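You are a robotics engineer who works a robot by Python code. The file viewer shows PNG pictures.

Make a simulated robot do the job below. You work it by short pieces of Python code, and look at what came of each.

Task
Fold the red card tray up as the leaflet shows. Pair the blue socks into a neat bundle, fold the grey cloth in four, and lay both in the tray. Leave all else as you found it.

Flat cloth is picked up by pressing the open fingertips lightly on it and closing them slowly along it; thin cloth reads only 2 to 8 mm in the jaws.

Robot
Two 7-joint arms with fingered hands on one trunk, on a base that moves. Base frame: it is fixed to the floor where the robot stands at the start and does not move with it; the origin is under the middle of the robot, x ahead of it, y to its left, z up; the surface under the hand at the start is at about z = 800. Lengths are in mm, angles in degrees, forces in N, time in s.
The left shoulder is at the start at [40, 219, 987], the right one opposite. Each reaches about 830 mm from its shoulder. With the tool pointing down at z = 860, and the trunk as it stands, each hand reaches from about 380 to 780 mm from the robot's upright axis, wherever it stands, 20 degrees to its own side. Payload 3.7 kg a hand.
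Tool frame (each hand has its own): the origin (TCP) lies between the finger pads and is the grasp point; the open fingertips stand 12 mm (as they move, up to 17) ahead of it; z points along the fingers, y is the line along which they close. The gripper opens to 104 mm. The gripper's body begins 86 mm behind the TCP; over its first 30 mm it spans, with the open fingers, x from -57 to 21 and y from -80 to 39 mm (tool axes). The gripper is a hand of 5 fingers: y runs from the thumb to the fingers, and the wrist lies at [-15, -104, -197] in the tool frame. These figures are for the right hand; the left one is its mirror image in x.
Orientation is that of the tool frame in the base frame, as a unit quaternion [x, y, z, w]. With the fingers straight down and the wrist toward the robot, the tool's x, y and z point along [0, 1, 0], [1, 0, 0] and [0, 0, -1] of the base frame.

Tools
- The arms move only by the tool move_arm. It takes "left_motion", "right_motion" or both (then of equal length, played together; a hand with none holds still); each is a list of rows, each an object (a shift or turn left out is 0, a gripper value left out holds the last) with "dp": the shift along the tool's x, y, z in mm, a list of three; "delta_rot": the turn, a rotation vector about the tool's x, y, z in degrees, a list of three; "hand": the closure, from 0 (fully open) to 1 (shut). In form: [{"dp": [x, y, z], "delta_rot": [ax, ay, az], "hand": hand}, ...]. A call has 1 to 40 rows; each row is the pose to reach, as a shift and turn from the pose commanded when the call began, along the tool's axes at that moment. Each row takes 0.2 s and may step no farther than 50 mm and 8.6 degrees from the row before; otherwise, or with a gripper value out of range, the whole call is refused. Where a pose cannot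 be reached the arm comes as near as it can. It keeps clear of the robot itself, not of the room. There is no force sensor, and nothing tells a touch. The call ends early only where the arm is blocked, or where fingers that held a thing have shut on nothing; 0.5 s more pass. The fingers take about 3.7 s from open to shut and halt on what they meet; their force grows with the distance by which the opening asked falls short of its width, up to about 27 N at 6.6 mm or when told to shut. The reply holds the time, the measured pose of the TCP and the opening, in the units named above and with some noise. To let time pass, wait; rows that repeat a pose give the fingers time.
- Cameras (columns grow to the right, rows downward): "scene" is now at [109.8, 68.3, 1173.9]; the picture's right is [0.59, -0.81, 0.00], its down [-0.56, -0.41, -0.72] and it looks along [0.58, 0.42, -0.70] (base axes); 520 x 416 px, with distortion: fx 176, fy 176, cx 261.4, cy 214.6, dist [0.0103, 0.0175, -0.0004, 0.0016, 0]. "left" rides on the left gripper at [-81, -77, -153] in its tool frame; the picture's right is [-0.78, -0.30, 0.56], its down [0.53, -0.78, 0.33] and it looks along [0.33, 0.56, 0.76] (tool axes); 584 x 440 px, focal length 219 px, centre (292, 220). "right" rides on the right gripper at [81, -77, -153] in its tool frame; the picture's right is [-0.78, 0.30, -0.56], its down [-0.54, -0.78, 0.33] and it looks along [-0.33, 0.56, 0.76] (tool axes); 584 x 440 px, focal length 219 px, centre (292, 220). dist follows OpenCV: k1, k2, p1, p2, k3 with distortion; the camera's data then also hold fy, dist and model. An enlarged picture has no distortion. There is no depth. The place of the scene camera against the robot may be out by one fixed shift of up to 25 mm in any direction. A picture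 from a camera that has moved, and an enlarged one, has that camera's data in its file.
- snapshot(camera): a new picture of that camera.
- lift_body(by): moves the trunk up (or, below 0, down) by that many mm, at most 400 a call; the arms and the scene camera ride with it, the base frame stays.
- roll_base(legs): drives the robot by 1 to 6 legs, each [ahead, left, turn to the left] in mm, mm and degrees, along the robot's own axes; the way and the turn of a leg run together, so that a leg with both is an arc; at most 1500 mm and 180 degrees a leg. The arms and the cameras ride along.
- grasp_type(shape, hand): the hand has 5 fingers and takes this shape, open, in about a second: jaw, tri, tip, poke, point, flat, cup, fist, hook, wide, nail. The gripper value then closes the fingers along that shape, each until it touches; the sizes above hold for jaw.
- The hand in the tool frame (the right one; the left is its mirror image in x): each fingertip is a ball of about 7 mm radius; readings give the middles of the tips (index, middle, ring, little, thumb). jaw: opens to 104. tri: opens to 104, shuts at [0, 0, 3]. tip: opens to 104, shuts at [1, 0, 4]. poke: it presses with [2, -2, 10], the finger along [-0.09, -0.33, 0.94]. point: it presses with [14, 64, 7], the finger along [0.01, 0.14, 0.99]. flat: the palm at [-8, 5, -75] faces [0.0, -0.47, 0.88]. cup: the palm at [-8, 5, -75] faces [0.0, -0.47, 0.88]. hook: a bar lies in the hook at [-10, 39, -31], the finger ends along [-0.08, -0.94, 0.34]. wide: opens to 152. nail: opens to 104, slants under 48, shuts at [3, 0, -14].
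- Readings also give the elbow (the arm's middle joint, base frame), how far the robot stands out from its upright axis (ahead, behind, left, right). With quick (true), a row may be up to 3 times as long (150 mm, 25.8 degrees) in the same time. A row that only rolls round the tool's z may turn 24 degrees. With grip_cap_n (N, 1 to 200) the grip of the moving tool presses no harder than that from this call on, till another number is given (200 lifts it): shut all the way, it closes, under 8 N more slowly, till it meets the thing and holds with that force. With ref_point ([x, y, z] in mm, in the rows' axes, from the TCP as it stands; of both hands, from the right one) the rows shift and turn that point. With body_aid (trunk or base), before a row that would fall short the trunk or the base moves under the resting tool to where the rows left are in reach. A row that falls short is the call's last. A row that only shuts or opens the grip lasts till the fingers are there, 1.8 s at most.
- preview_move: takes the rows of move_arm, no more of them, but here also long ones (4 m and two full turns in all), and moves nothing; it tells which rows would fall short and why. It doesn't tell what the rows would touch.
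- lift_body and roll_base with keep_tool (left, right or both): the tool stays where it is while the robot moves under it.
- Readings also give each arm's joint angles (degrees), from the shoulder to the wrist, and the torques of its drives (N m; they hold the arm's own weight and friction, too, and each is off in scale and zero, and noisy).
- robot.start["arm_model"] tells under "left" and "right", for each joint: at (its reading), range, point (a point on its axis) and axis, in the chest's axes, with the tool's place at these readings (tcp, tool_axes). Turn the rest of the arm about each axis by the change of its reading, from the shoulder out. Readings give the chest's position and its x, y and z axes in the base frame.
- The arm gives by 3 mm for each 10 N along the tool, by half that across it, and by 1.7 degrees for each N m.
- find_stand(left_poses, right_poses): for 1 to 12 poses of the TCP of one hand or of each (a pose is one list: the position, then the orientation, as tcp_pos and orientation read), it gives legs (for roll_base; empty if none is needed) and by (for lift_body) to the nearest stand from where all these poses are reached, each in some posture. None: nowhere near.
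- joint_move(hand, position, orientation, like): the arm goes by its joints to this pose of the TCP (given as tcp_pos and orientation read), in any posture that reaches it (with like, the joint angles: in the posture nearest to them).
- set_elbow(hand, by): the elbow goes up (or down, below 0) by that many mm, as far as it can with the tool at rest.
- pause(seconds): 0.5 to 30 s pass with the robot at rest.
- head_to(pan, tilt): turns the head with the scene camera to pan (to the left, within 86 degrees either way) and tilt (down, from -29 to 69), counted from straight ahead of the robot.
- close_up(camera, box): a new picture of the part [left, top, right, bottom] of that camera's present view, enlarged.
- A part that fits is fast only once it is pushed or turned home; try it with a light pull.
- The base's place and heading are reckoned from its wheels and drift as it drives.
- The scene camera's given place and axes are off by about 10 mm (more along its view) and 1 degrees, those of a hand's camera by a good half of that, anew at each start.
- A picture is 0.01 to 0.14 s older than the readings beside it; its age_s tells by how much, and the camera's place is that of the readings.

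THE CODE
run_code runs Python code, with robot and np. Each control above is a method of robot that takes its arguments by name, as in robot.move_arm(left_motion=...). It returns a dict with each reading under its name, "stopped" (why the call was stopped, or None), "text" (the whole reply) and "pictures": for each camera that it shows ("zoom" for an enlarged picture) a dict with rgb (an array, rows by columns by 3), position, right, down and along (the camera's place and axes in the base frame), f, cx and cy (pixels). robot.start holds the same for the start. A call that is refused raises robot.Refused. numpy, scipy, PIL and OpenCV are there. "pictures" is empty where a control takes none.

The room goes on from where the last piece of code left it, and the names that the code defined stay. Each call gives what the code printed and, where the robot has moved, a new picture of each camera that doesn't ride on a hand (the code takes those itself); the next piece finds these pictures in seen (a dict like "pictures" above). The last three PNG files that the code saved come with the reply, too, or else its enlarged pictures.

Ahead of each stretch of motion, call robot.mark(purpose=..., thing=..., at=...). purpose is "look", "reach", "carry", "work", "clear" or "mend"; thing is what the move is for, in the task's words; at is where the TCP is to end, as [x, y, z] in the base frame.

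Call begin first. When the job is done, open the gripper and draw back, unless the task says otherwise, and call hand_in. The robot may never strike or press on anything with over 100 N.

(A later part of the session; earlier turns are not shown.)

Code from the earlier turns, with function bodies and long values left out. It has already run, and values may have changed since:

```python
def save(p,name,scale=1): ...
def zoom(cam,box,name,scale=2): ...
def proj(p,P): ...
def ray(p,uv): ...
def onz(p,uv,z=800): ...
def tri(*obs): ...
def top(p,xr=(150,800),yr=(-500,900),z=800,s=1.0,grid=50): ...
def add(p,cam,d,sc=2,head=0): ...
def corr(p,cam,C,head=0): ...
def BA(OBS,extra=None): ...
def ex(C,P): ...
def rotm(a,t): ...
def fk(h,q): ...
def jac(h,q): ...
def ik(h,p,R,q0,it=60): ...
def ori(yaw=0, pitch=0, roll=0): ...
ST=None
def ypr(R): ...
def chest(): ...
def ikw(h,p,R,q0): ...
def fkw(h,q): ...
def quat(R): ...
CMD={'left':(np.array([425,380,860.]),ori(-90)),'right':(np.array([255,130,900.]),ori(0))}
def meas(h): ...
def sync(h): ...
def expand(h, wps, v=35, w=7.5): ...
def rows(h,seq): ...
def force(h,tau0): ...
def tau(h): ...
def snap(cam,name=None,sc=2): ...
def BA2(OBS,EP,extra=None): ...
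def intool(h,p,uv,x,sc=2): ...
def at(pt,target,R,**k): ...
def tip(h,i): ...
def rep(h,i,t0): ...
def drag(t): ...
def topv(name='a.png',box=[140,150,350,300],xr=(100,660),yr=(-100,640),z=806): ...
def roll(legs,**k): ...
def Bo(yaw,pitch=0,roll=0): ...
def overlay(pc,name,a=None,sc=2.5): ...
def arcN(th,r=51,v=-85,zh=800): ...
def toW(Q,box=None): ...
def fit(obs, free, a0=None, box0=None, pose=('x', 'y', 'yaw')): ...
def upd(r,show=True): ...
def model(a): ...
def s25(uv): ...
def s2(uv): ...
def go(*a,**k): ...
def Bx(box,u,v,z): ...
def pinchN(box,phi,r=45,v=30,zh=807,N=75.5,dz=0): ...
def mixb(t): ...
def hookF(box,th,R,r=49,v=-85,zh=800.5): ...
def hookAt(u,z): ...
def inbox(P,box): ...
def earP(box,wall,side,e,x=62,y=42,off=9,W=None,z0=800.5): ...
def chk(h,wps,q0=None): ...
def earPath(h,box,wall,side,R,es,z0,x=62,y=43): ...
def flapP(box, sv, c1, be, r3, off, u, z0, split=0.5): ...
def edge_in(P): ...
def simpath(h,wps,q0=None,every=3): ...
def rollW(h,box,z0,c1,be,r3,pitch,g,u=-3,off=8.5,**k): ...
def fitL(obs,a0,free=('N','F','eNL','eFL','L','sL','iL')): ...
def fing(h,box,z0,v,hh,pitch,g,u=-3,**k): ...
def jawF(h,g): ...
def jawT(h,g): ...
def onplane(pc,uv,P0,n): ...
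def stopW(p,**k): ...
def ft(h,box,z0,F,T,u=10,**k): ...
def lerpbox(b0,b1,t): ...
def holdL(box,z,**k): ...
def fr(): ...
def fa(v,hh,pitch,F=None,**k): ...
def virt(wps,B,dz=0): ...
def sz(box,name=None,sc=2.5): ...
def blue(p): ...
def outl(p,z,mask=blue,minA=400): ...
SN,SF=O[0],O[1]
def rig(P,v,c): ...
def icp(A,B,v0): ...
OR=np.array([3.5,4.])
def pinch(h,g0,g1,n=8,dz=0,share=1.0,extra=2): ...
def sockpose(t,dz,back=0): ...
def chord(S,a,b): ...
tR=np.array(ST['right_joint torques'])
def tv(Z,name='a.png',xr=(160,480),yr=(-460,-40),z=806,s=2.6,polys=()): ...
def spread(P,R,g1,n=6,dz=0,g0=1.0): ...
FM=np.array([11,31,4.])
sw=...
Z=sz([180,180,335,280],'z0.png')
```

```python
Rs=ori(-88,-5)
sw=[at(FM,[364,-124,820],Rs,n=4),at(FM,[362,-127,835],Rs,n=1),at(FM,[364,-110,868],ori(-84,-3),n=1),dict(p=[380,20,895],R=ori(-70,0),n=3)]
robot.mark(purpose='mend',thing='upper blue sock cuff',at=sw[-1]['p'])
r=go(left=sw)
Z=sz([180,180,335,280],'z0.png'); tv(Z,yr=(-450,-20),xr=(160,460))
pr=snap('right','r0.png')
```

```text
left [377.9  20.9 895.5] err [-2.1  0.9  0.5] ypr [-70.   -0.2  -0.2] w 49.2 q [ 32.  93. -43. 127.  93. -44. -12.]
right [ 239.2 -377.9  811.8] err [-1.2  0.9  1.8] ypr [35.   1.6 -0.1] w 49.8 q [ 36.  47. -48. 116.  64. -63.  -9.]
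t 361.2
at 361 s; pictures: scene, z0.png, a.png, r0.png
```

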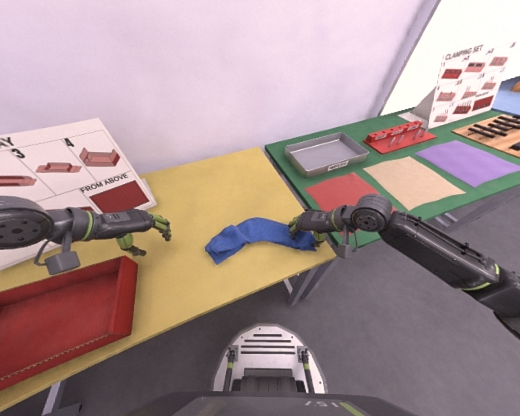

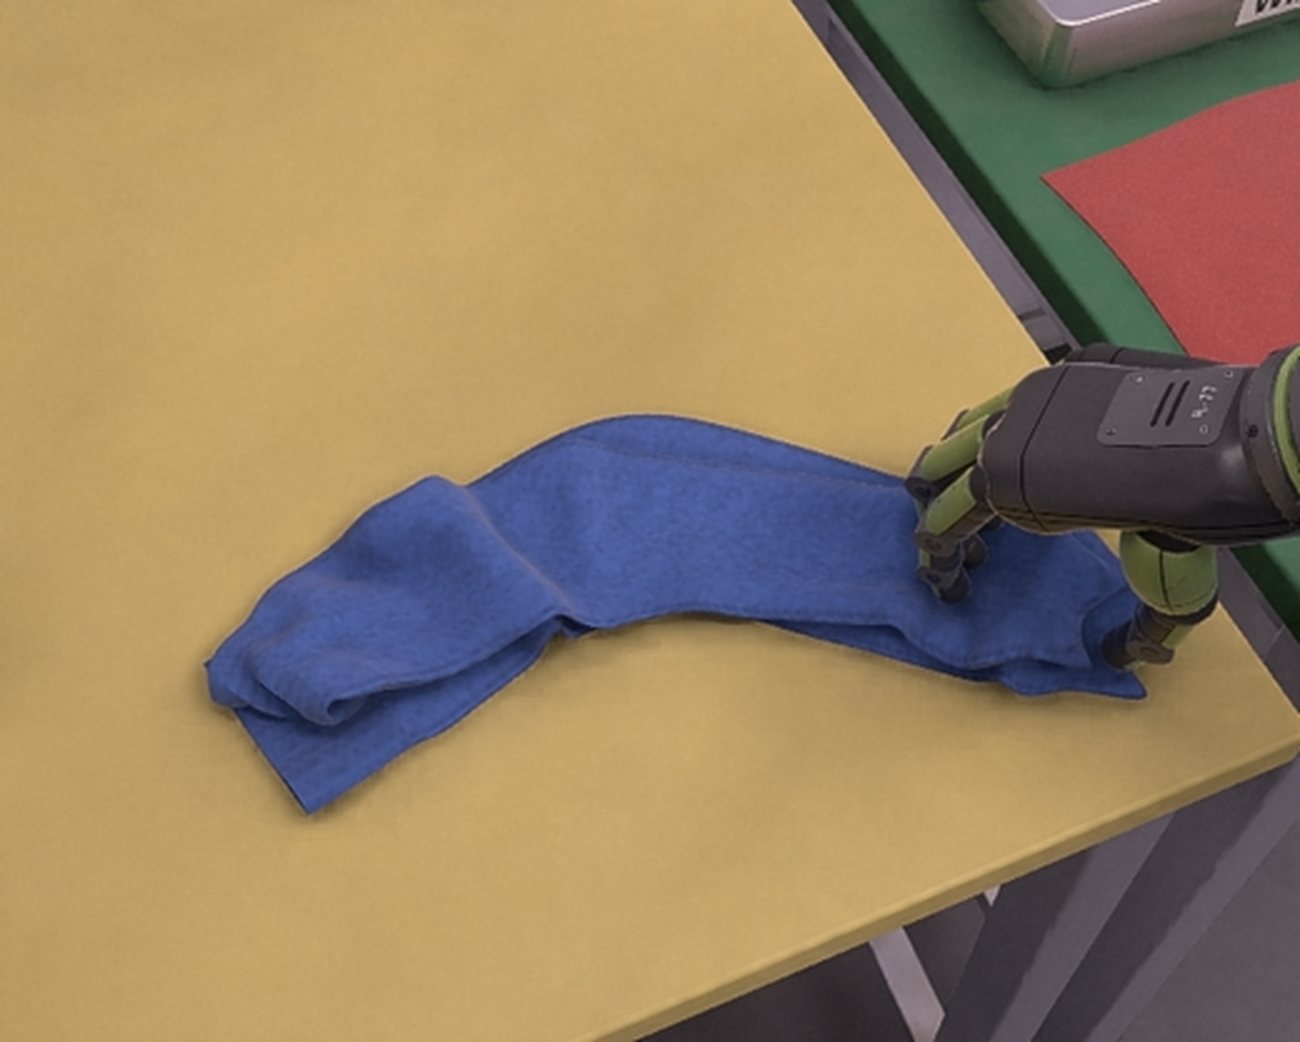

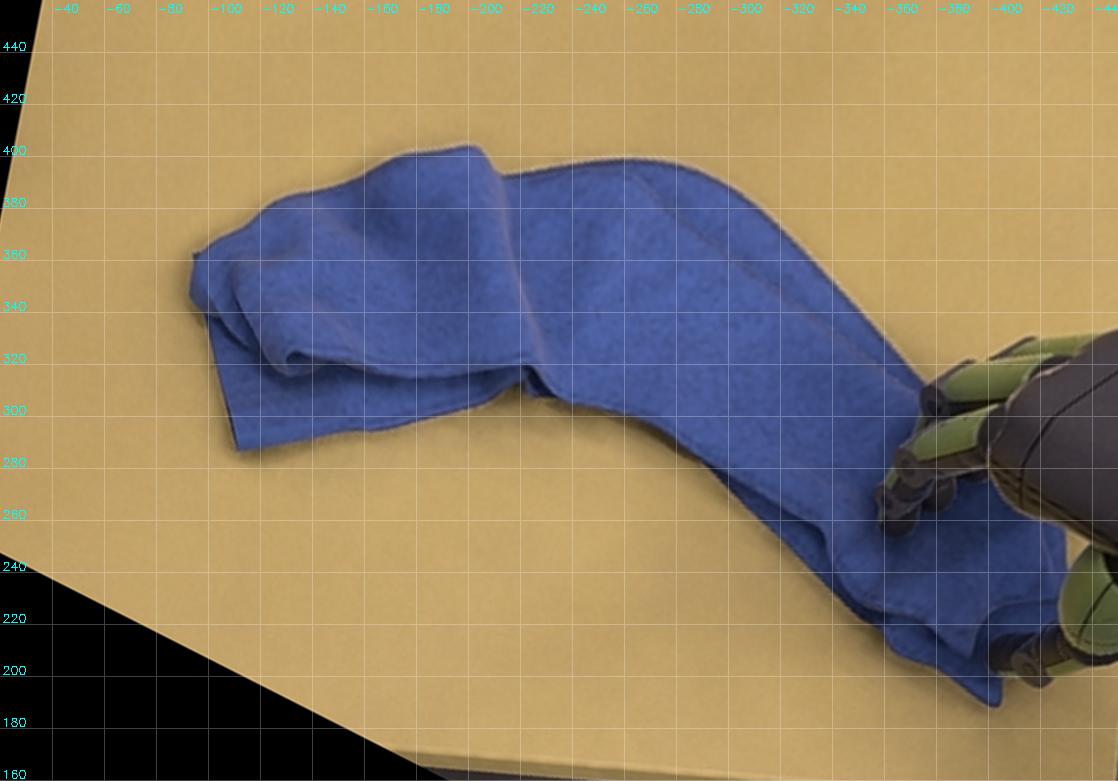

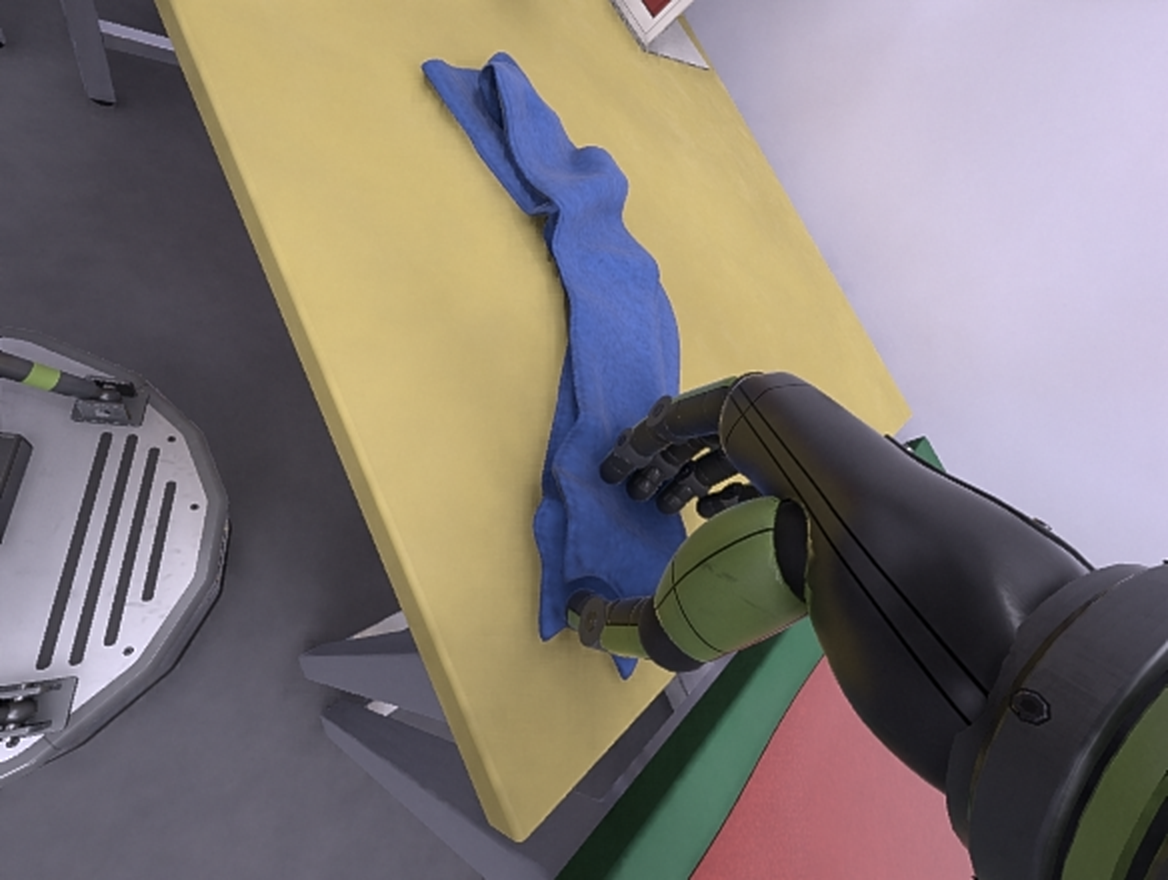

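```python
Z2=sz([198,222,248,268],'z1.png'); pr=zoom('right',[200,10,330,125],'r0.png'); pl=snap('left','l0.png')
```

```text
at 361 s; pictures: z1.png, r0.png, l0.png
```

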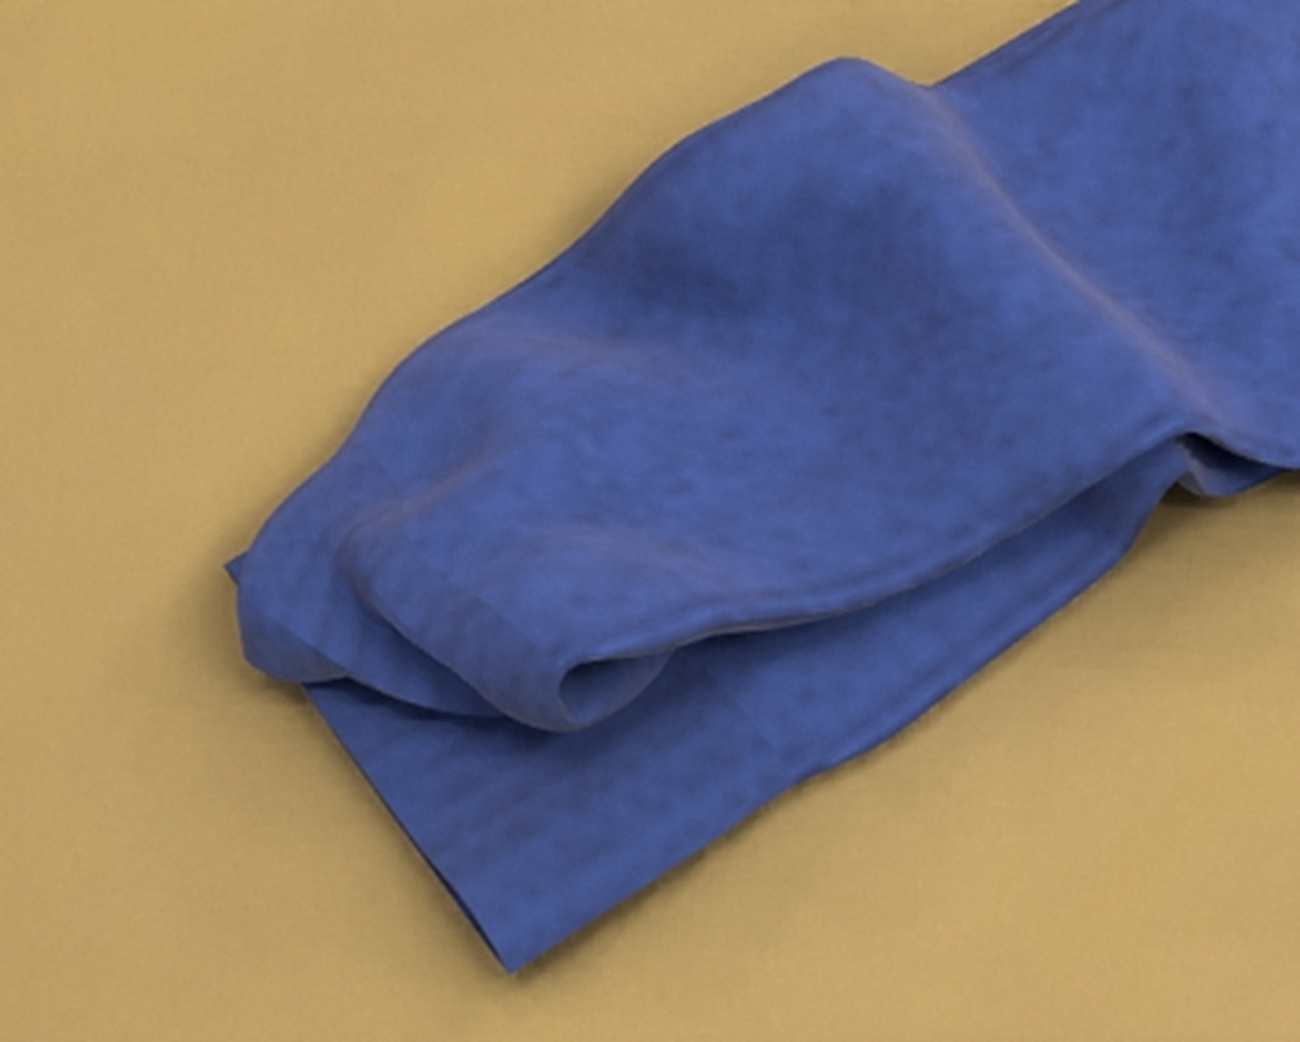

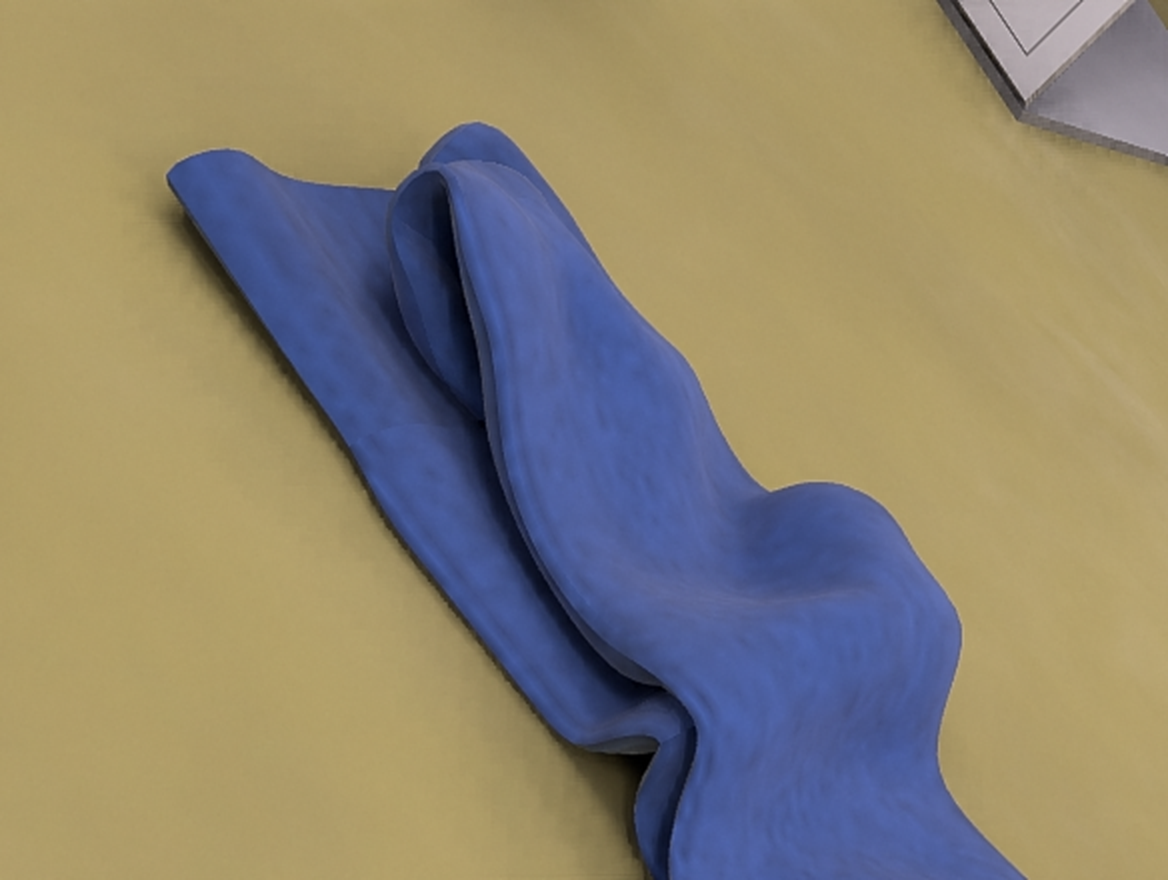

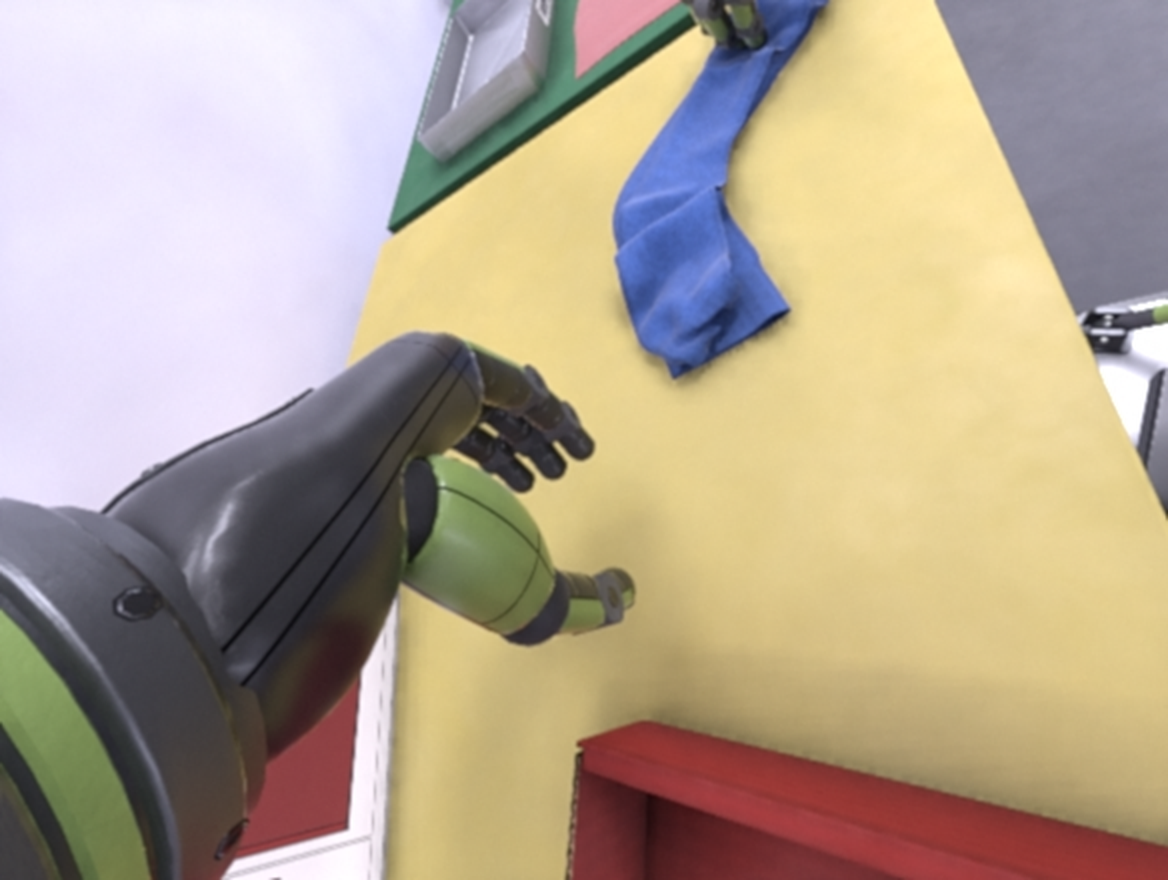

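```python
robot.mark(purpose='work',thing='blue socks, toes',at=[258,-366,809])
r=go(right=pinch('right',0.52,1,dz=-1.5,extra=1,n=9))
rep('right',4,tR)
Z=sz([180,180,335,280],'z0.png'); pr=zoom('right',[184,180,364,340],'r0.png')
```

```text
left [377.6  21.3 895.2] err [-2.4  1.3  0.2] ypr [-70.   -0.3  -0.2] w 49.2 q [ 32.  93. -43. 127.  93. -44. -12.]
right [ 258.2 -365.2  811.4] err [-0.2  1.1  2.9] ypr [35.   1.6 -0.2] w 7.8 q [ 38.  43. -50. 113.  62. -64.  -8.]
t 363.9
e [-0.2  1.1  2.9] F [0.2 0.1 3.8] tip [ 256.6 -365.2  812.4] [ 1.  14.1  3.9  0.9 -1.3 -1. ] ypr [35.   1.6 -0.2]
at 364 s; pictures: scene, z0.png, r0.png
```

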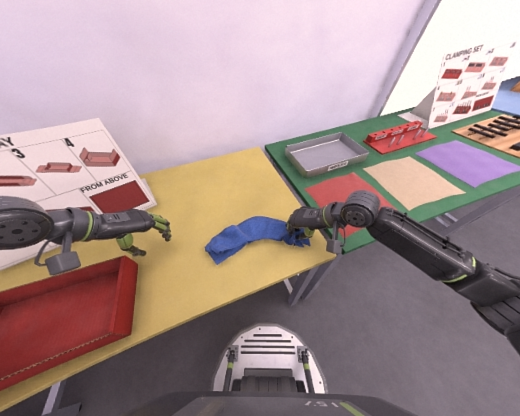

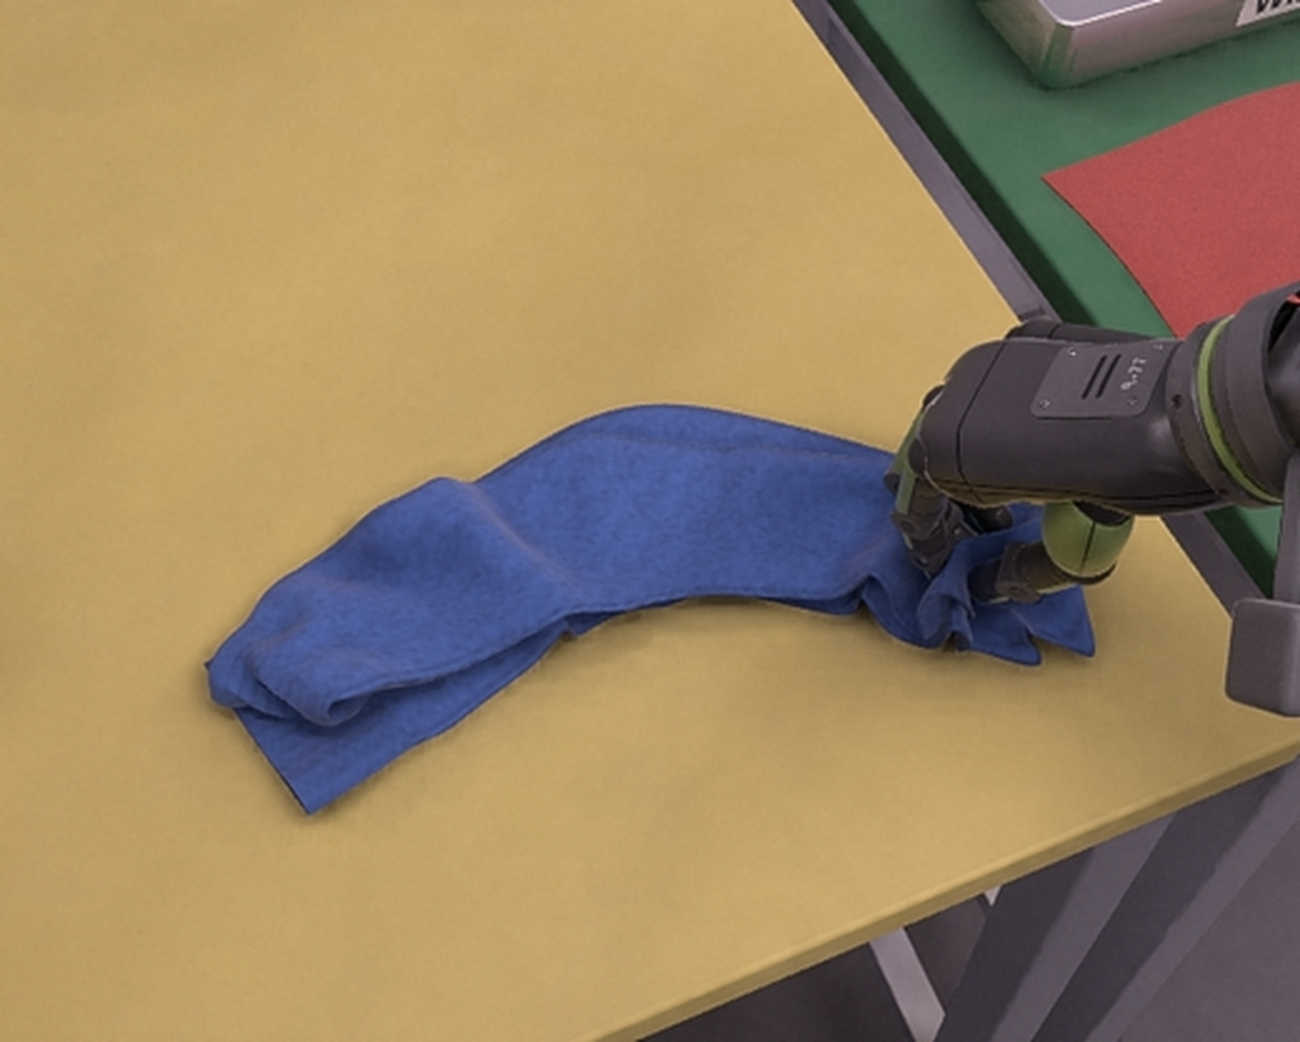

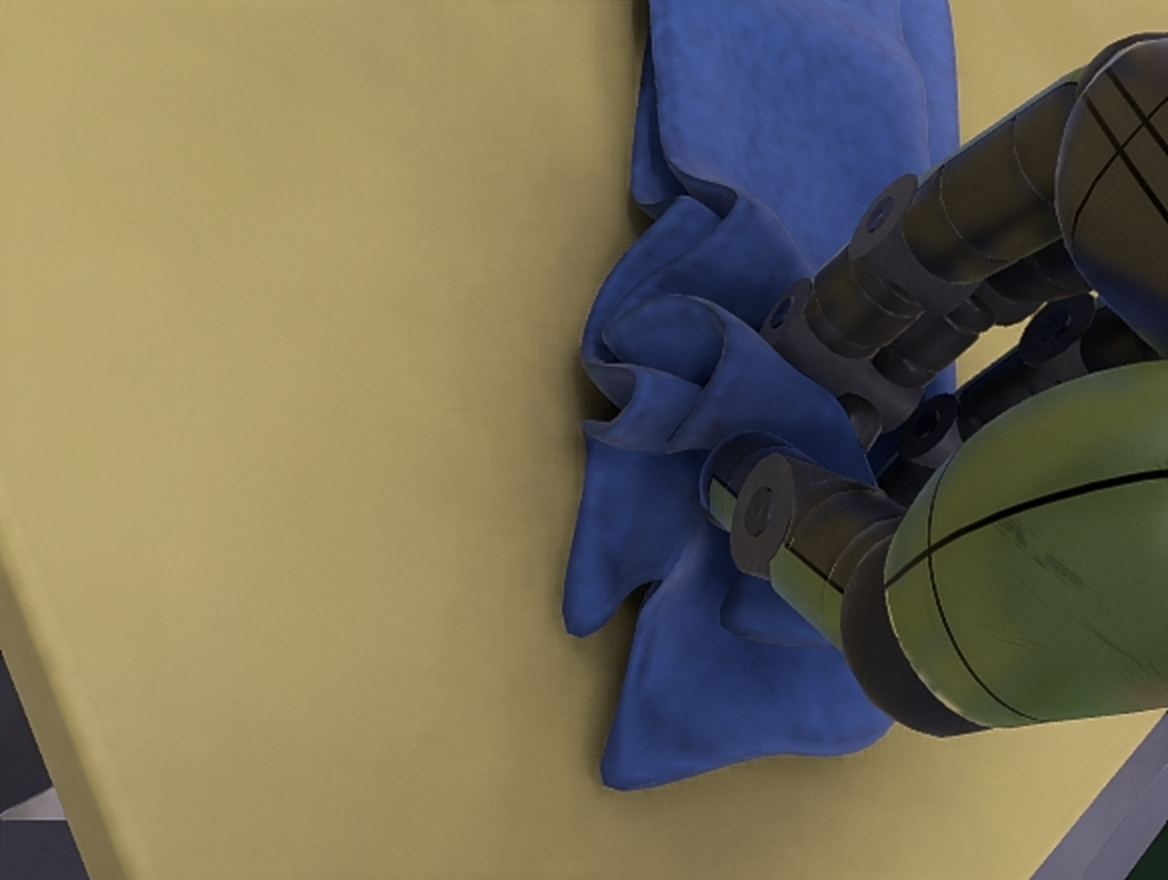

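```python
S0=np.array([259.,-365]); E0=np.array([335.,-150]); zS=809; zE=838
def arcw(S,E,zS,zE,hh,ph,y0,y1,O,pitch=1.5,off=6,**k):
    t=(1-np.cos(np.radians(ph)))/2; R=ori(y0+(y1-y0)*(0.5*t+0.5*ph/180),pitch)
    P=np.r_[S+(E-S)*t+O,zS+(zE-zS)*t+hh*np.sin(np.radians(ph))]
    return dict(p=P-R[:,1]*off*[1,1,0],R=R,n=1,v=45,**k)
arc=[arcw(S0,E0,zS,zE,95,ph,35,88,OR) for ph in (8,20,34,48,62,76,90,104,118,132,145,157,168,180)]
simpath('right',arc,every=2)
robot.mark(purpose='work',thing='blue socks, feet folded onto the legs',at=arc[-1]['p'].round().tolist())
r=go(right=arc[:8])
Z=sz([180,170,335,280],'z0.png'); pr=snap('right','r0.png'); pl=zoom('left',[250,0,450,200],'l0.png')
```

```text
0 [ 258. -364.  822.] [ 40.  42. -50. 114.  63. -66.  -9.] elbow [ -82. -561.  955.] err 0.0
2 [ 265. -347.  865.] [ 46.  39. -49. 114.  69. -72. -11.] elbow [ -53. -561.  968.] err 0.0
4 [ 279. -309.  901.] [ 53.  32. -51. 111.  74. -77. -14.] elbow [  -6. -547.  980.] err 0.0
6 [ 298. -259.  918.] [ 58.  23. -54. 105.  78. -80. -20.] elbow [  43. -519.  989.] err 0.0
8 [ 316. -209.  914.] [ 61.  13. -57.  96.  80. -81. -28.] elbow [  82. -481.  994.] err 0.0
10 [ 331. -171.  890.] [ 61.   6. -60.  86.  81. -81. -38.] elbow [ 103. -447.  991.] err 0.0
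12 [ 337. -154.  857.] [ 59.   2. -63.  79.  82. -79. -47.] elbow [ 109. -426.  983.] err 0.0
13 [ 338. -152.  838.] [ 58.   2. -64.  76.  82. -79. -51.] elbow [ 108. -420.  977.] err 0.0
left [377.8  20.9 895.2] err [-2.2  0.9  0.2] ypr [-70.   -0.3  -0.2] w 49.2 q [ 32.  93. -43. 127.  92. -44. -12.]
right [ 306.4 -232.2  920.4] err [-0.9  0.8  1.2] ypr [66.8  1.4  0.1] w 2.7 q [ 60.  18. -55. 101.  79. -81. -23.]
t 366.1
at 366 s; pictures: scene, z0.png, r0.png, l0.png
```

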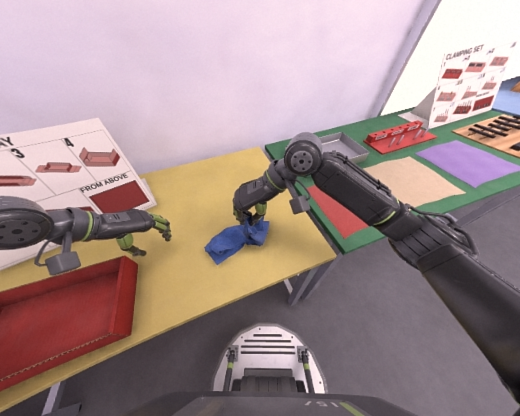

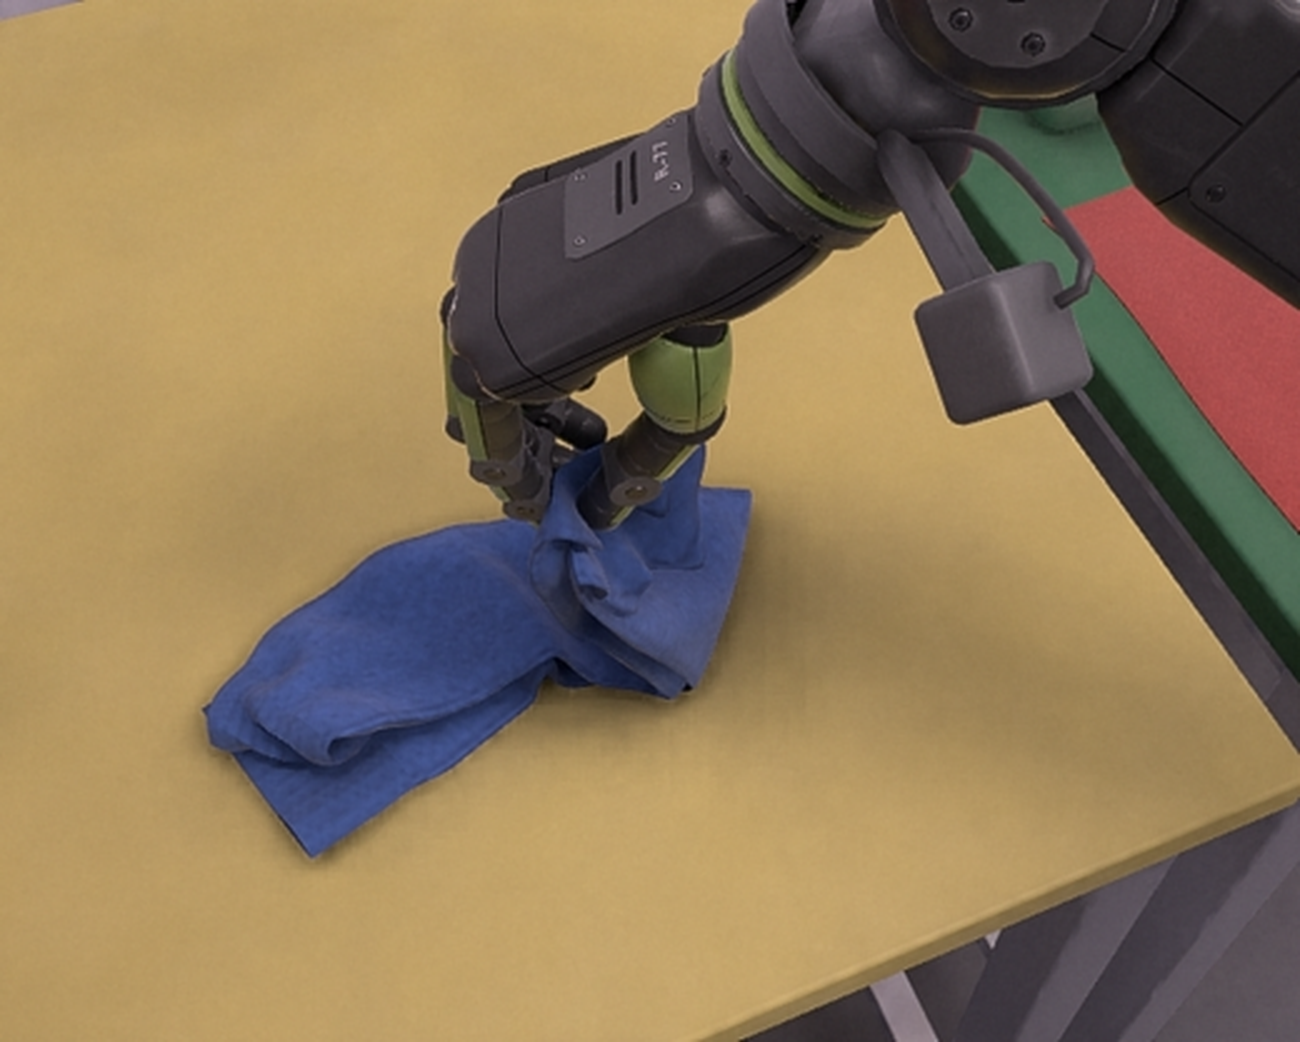

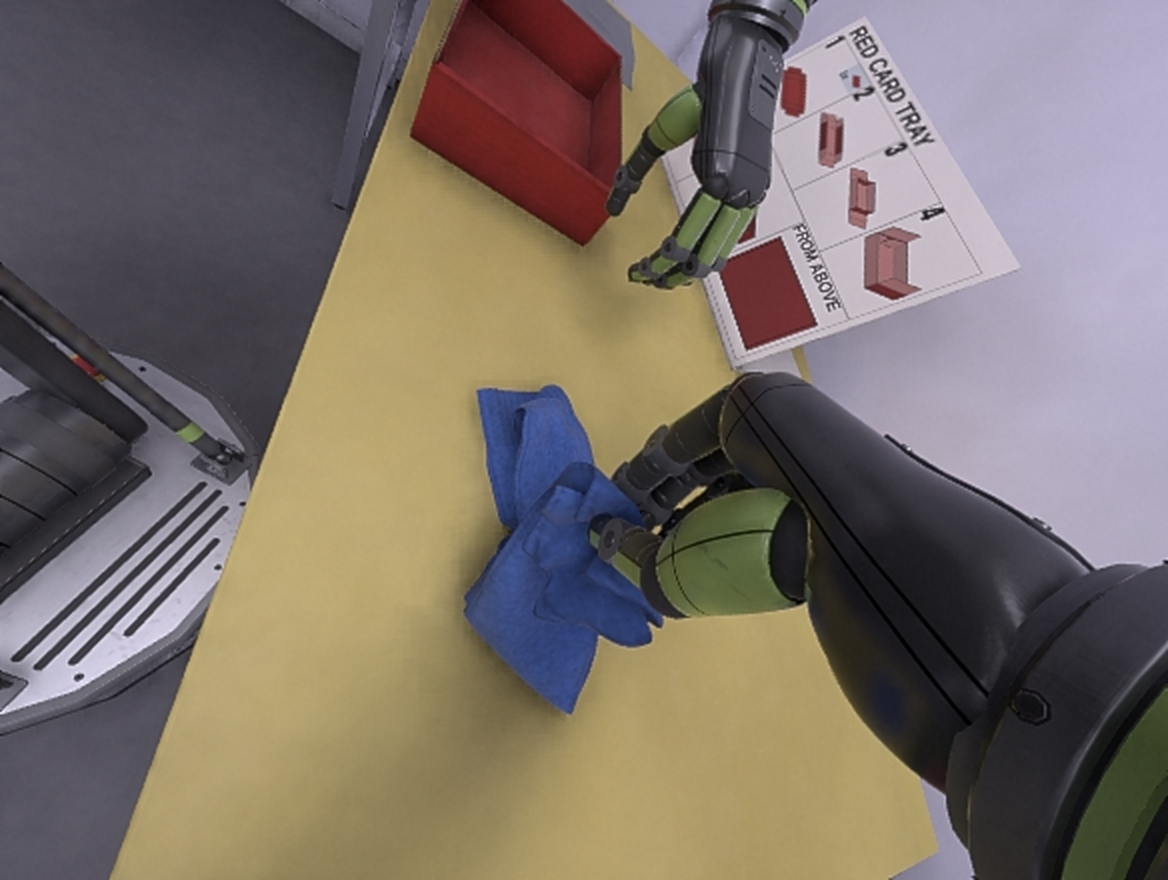

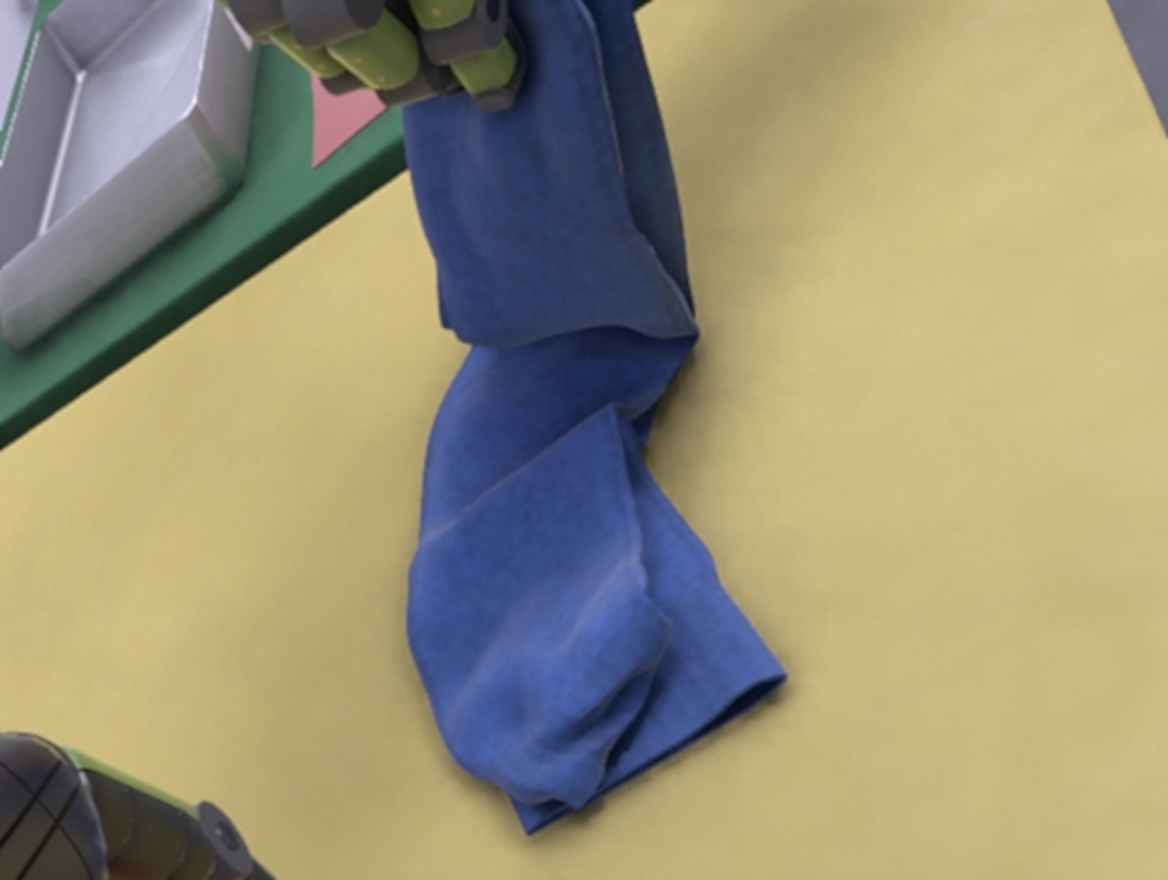

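```python
r=go(right=arc[8:])
Z=sz([185,195,305,280],'z0.png'); pr=snap('right','r0.png'); pl=zoom('left',[250,30,450,210],'l0.png')
```

```text
left [378.2  21.3 895. ] err [-1.8  1.3  0. ] ypr [-70.   -0.3  -0.2] w 49.2 q [ 32.  93. -43. 127.  92. -44. -11.]
right [ 337.5 -151.5  839.2] err [-0.8  0.5  1.2] ypr [87.9  1.3 -0.6] w 1.8 q [ 58.   2. -63.  78.  81. -79. -50.]
t 368.6
at 369 s; pictures: scene, z0.png, r0.png, l0.png
```

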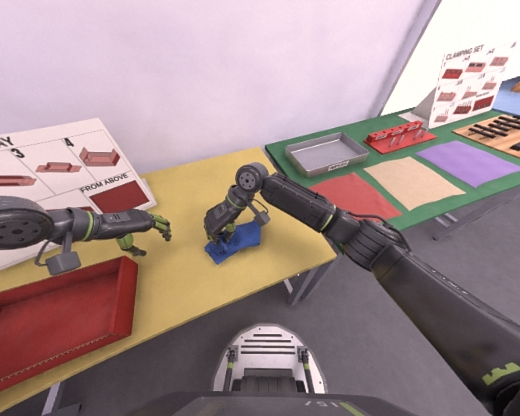

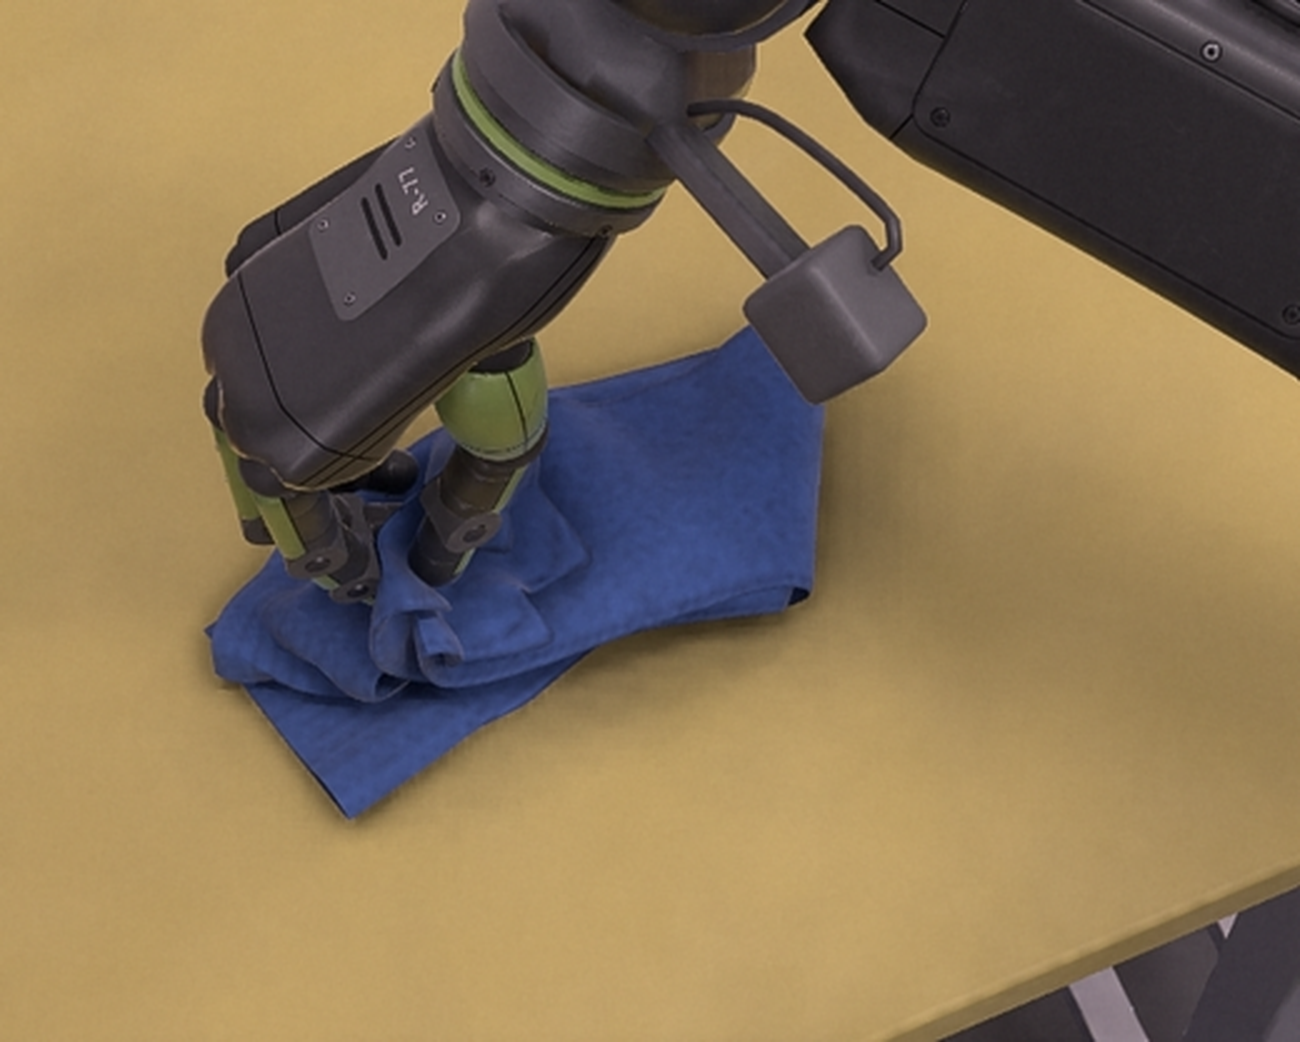

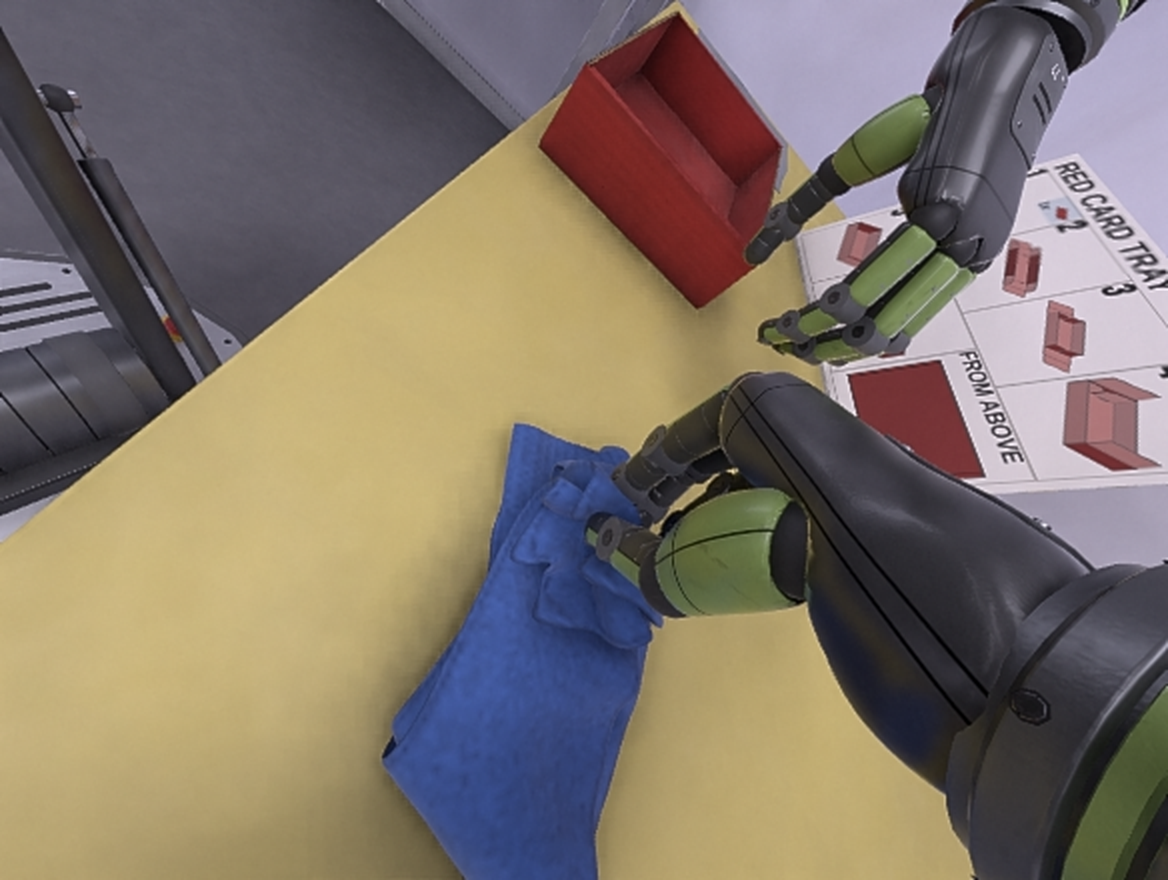

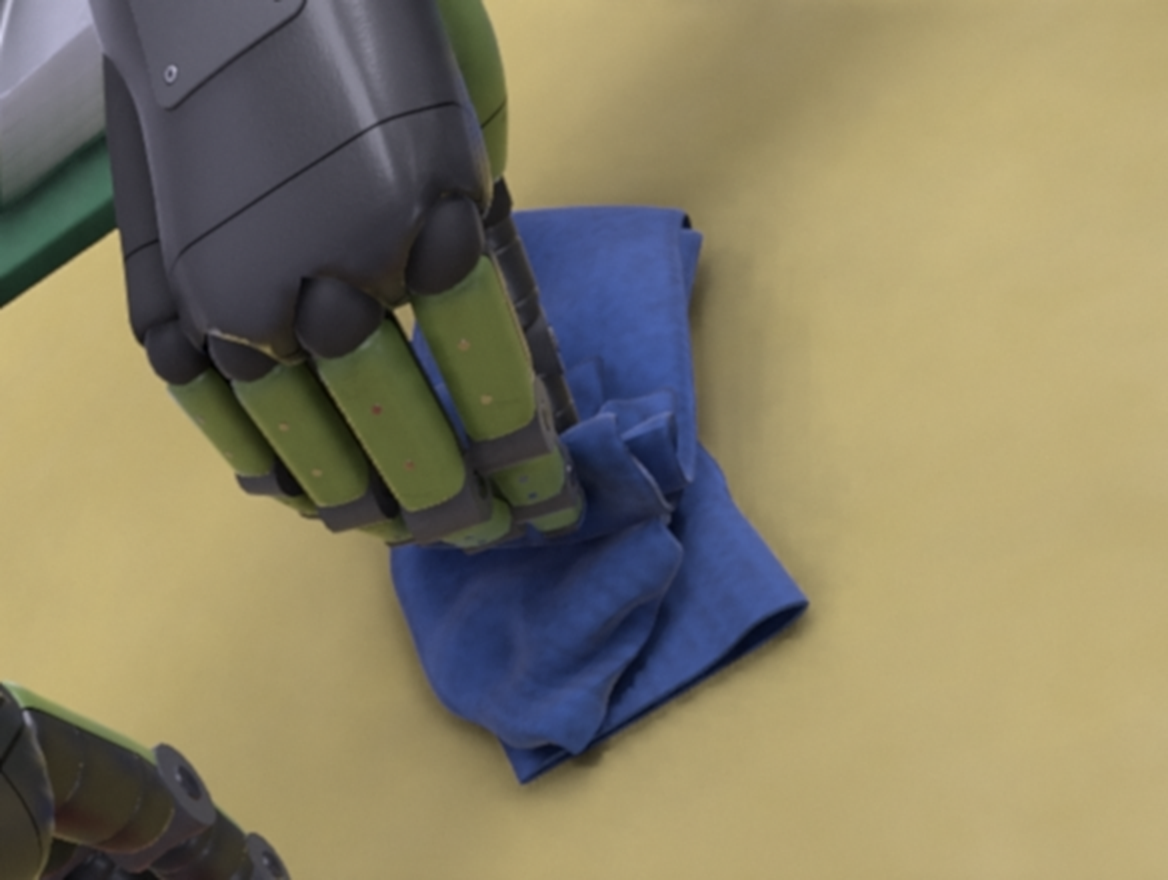

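```python
tv(Z,xr=(240,440),yr=(-350,-60),z=810,s=3.6)
```

```text
at 369 s; pictures: a.png
```

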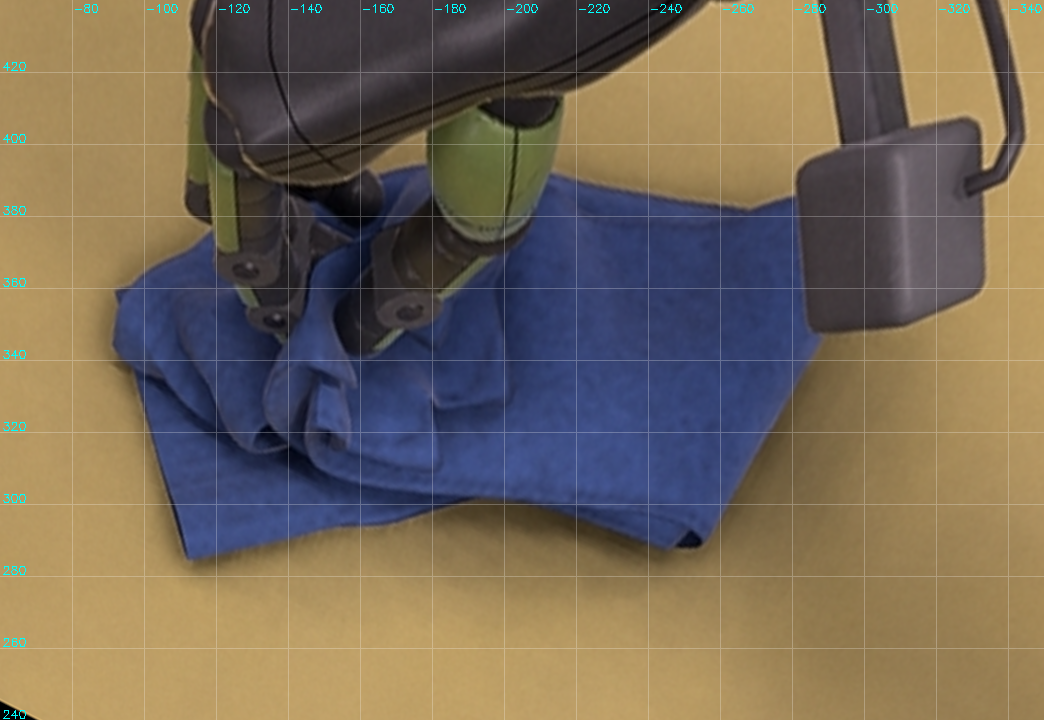

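```python
P,R=CMD['right']
Rh=ori(63,12); gh=0.64
FR=lambda g: np.array([-2.5,59-51*g+1,4.])
Fh=np.r_[np.array([344.,-246])+OR,0]
rel=[dict(p=P+[0,2,-6],n=1),dict(p=P+[0,4,-7],g=0.86,n=1),dict(p=P+[0,5,-6],g=0.74,n=1),dict(p=P+[0,5,8],g=gh,n=1),dict(p=P+[0,2,36],n=1),dict(p=P+[0,-30,46],R=ori(81,4),n=1),dict(p=P+[-2,-70,40],R=ori(74,7),n=1,v=45),at(FR(gh),Fh+[0,0,850],Rh,n=2)]
robot.mark(purpose='reach',thing='blue socks, heel fold',at=(rel[-1]['p']-[0,0,35]).round().tolist())
r=go(right=rel)
tR=np.array(ST['right_joint torques'])
Z=sz([185,195,305,280],'z0.png'); pr=snap('right','r0.png'); pl=zoom('left',[250,30,450,210],'l0.png')
```

```text
left [378.3  21.2 895.1] err [-1.7  1.2  0.1] ypr [-69.9  -0.3  -0.2] w 49.2 q [ 32.  93. -43. 127.  93. -44. -12.]
right [ 331.3 -265.3  849.6] err [-1.4  0.2  1.4] ypr [63.2 12.3 -0.2] w 37.5 q [ 48.  23. -52.  94.  81. -68. -40.]
t 371.1
at 371 s; pictures: scene, z0.png, r0.png, l0.png
```

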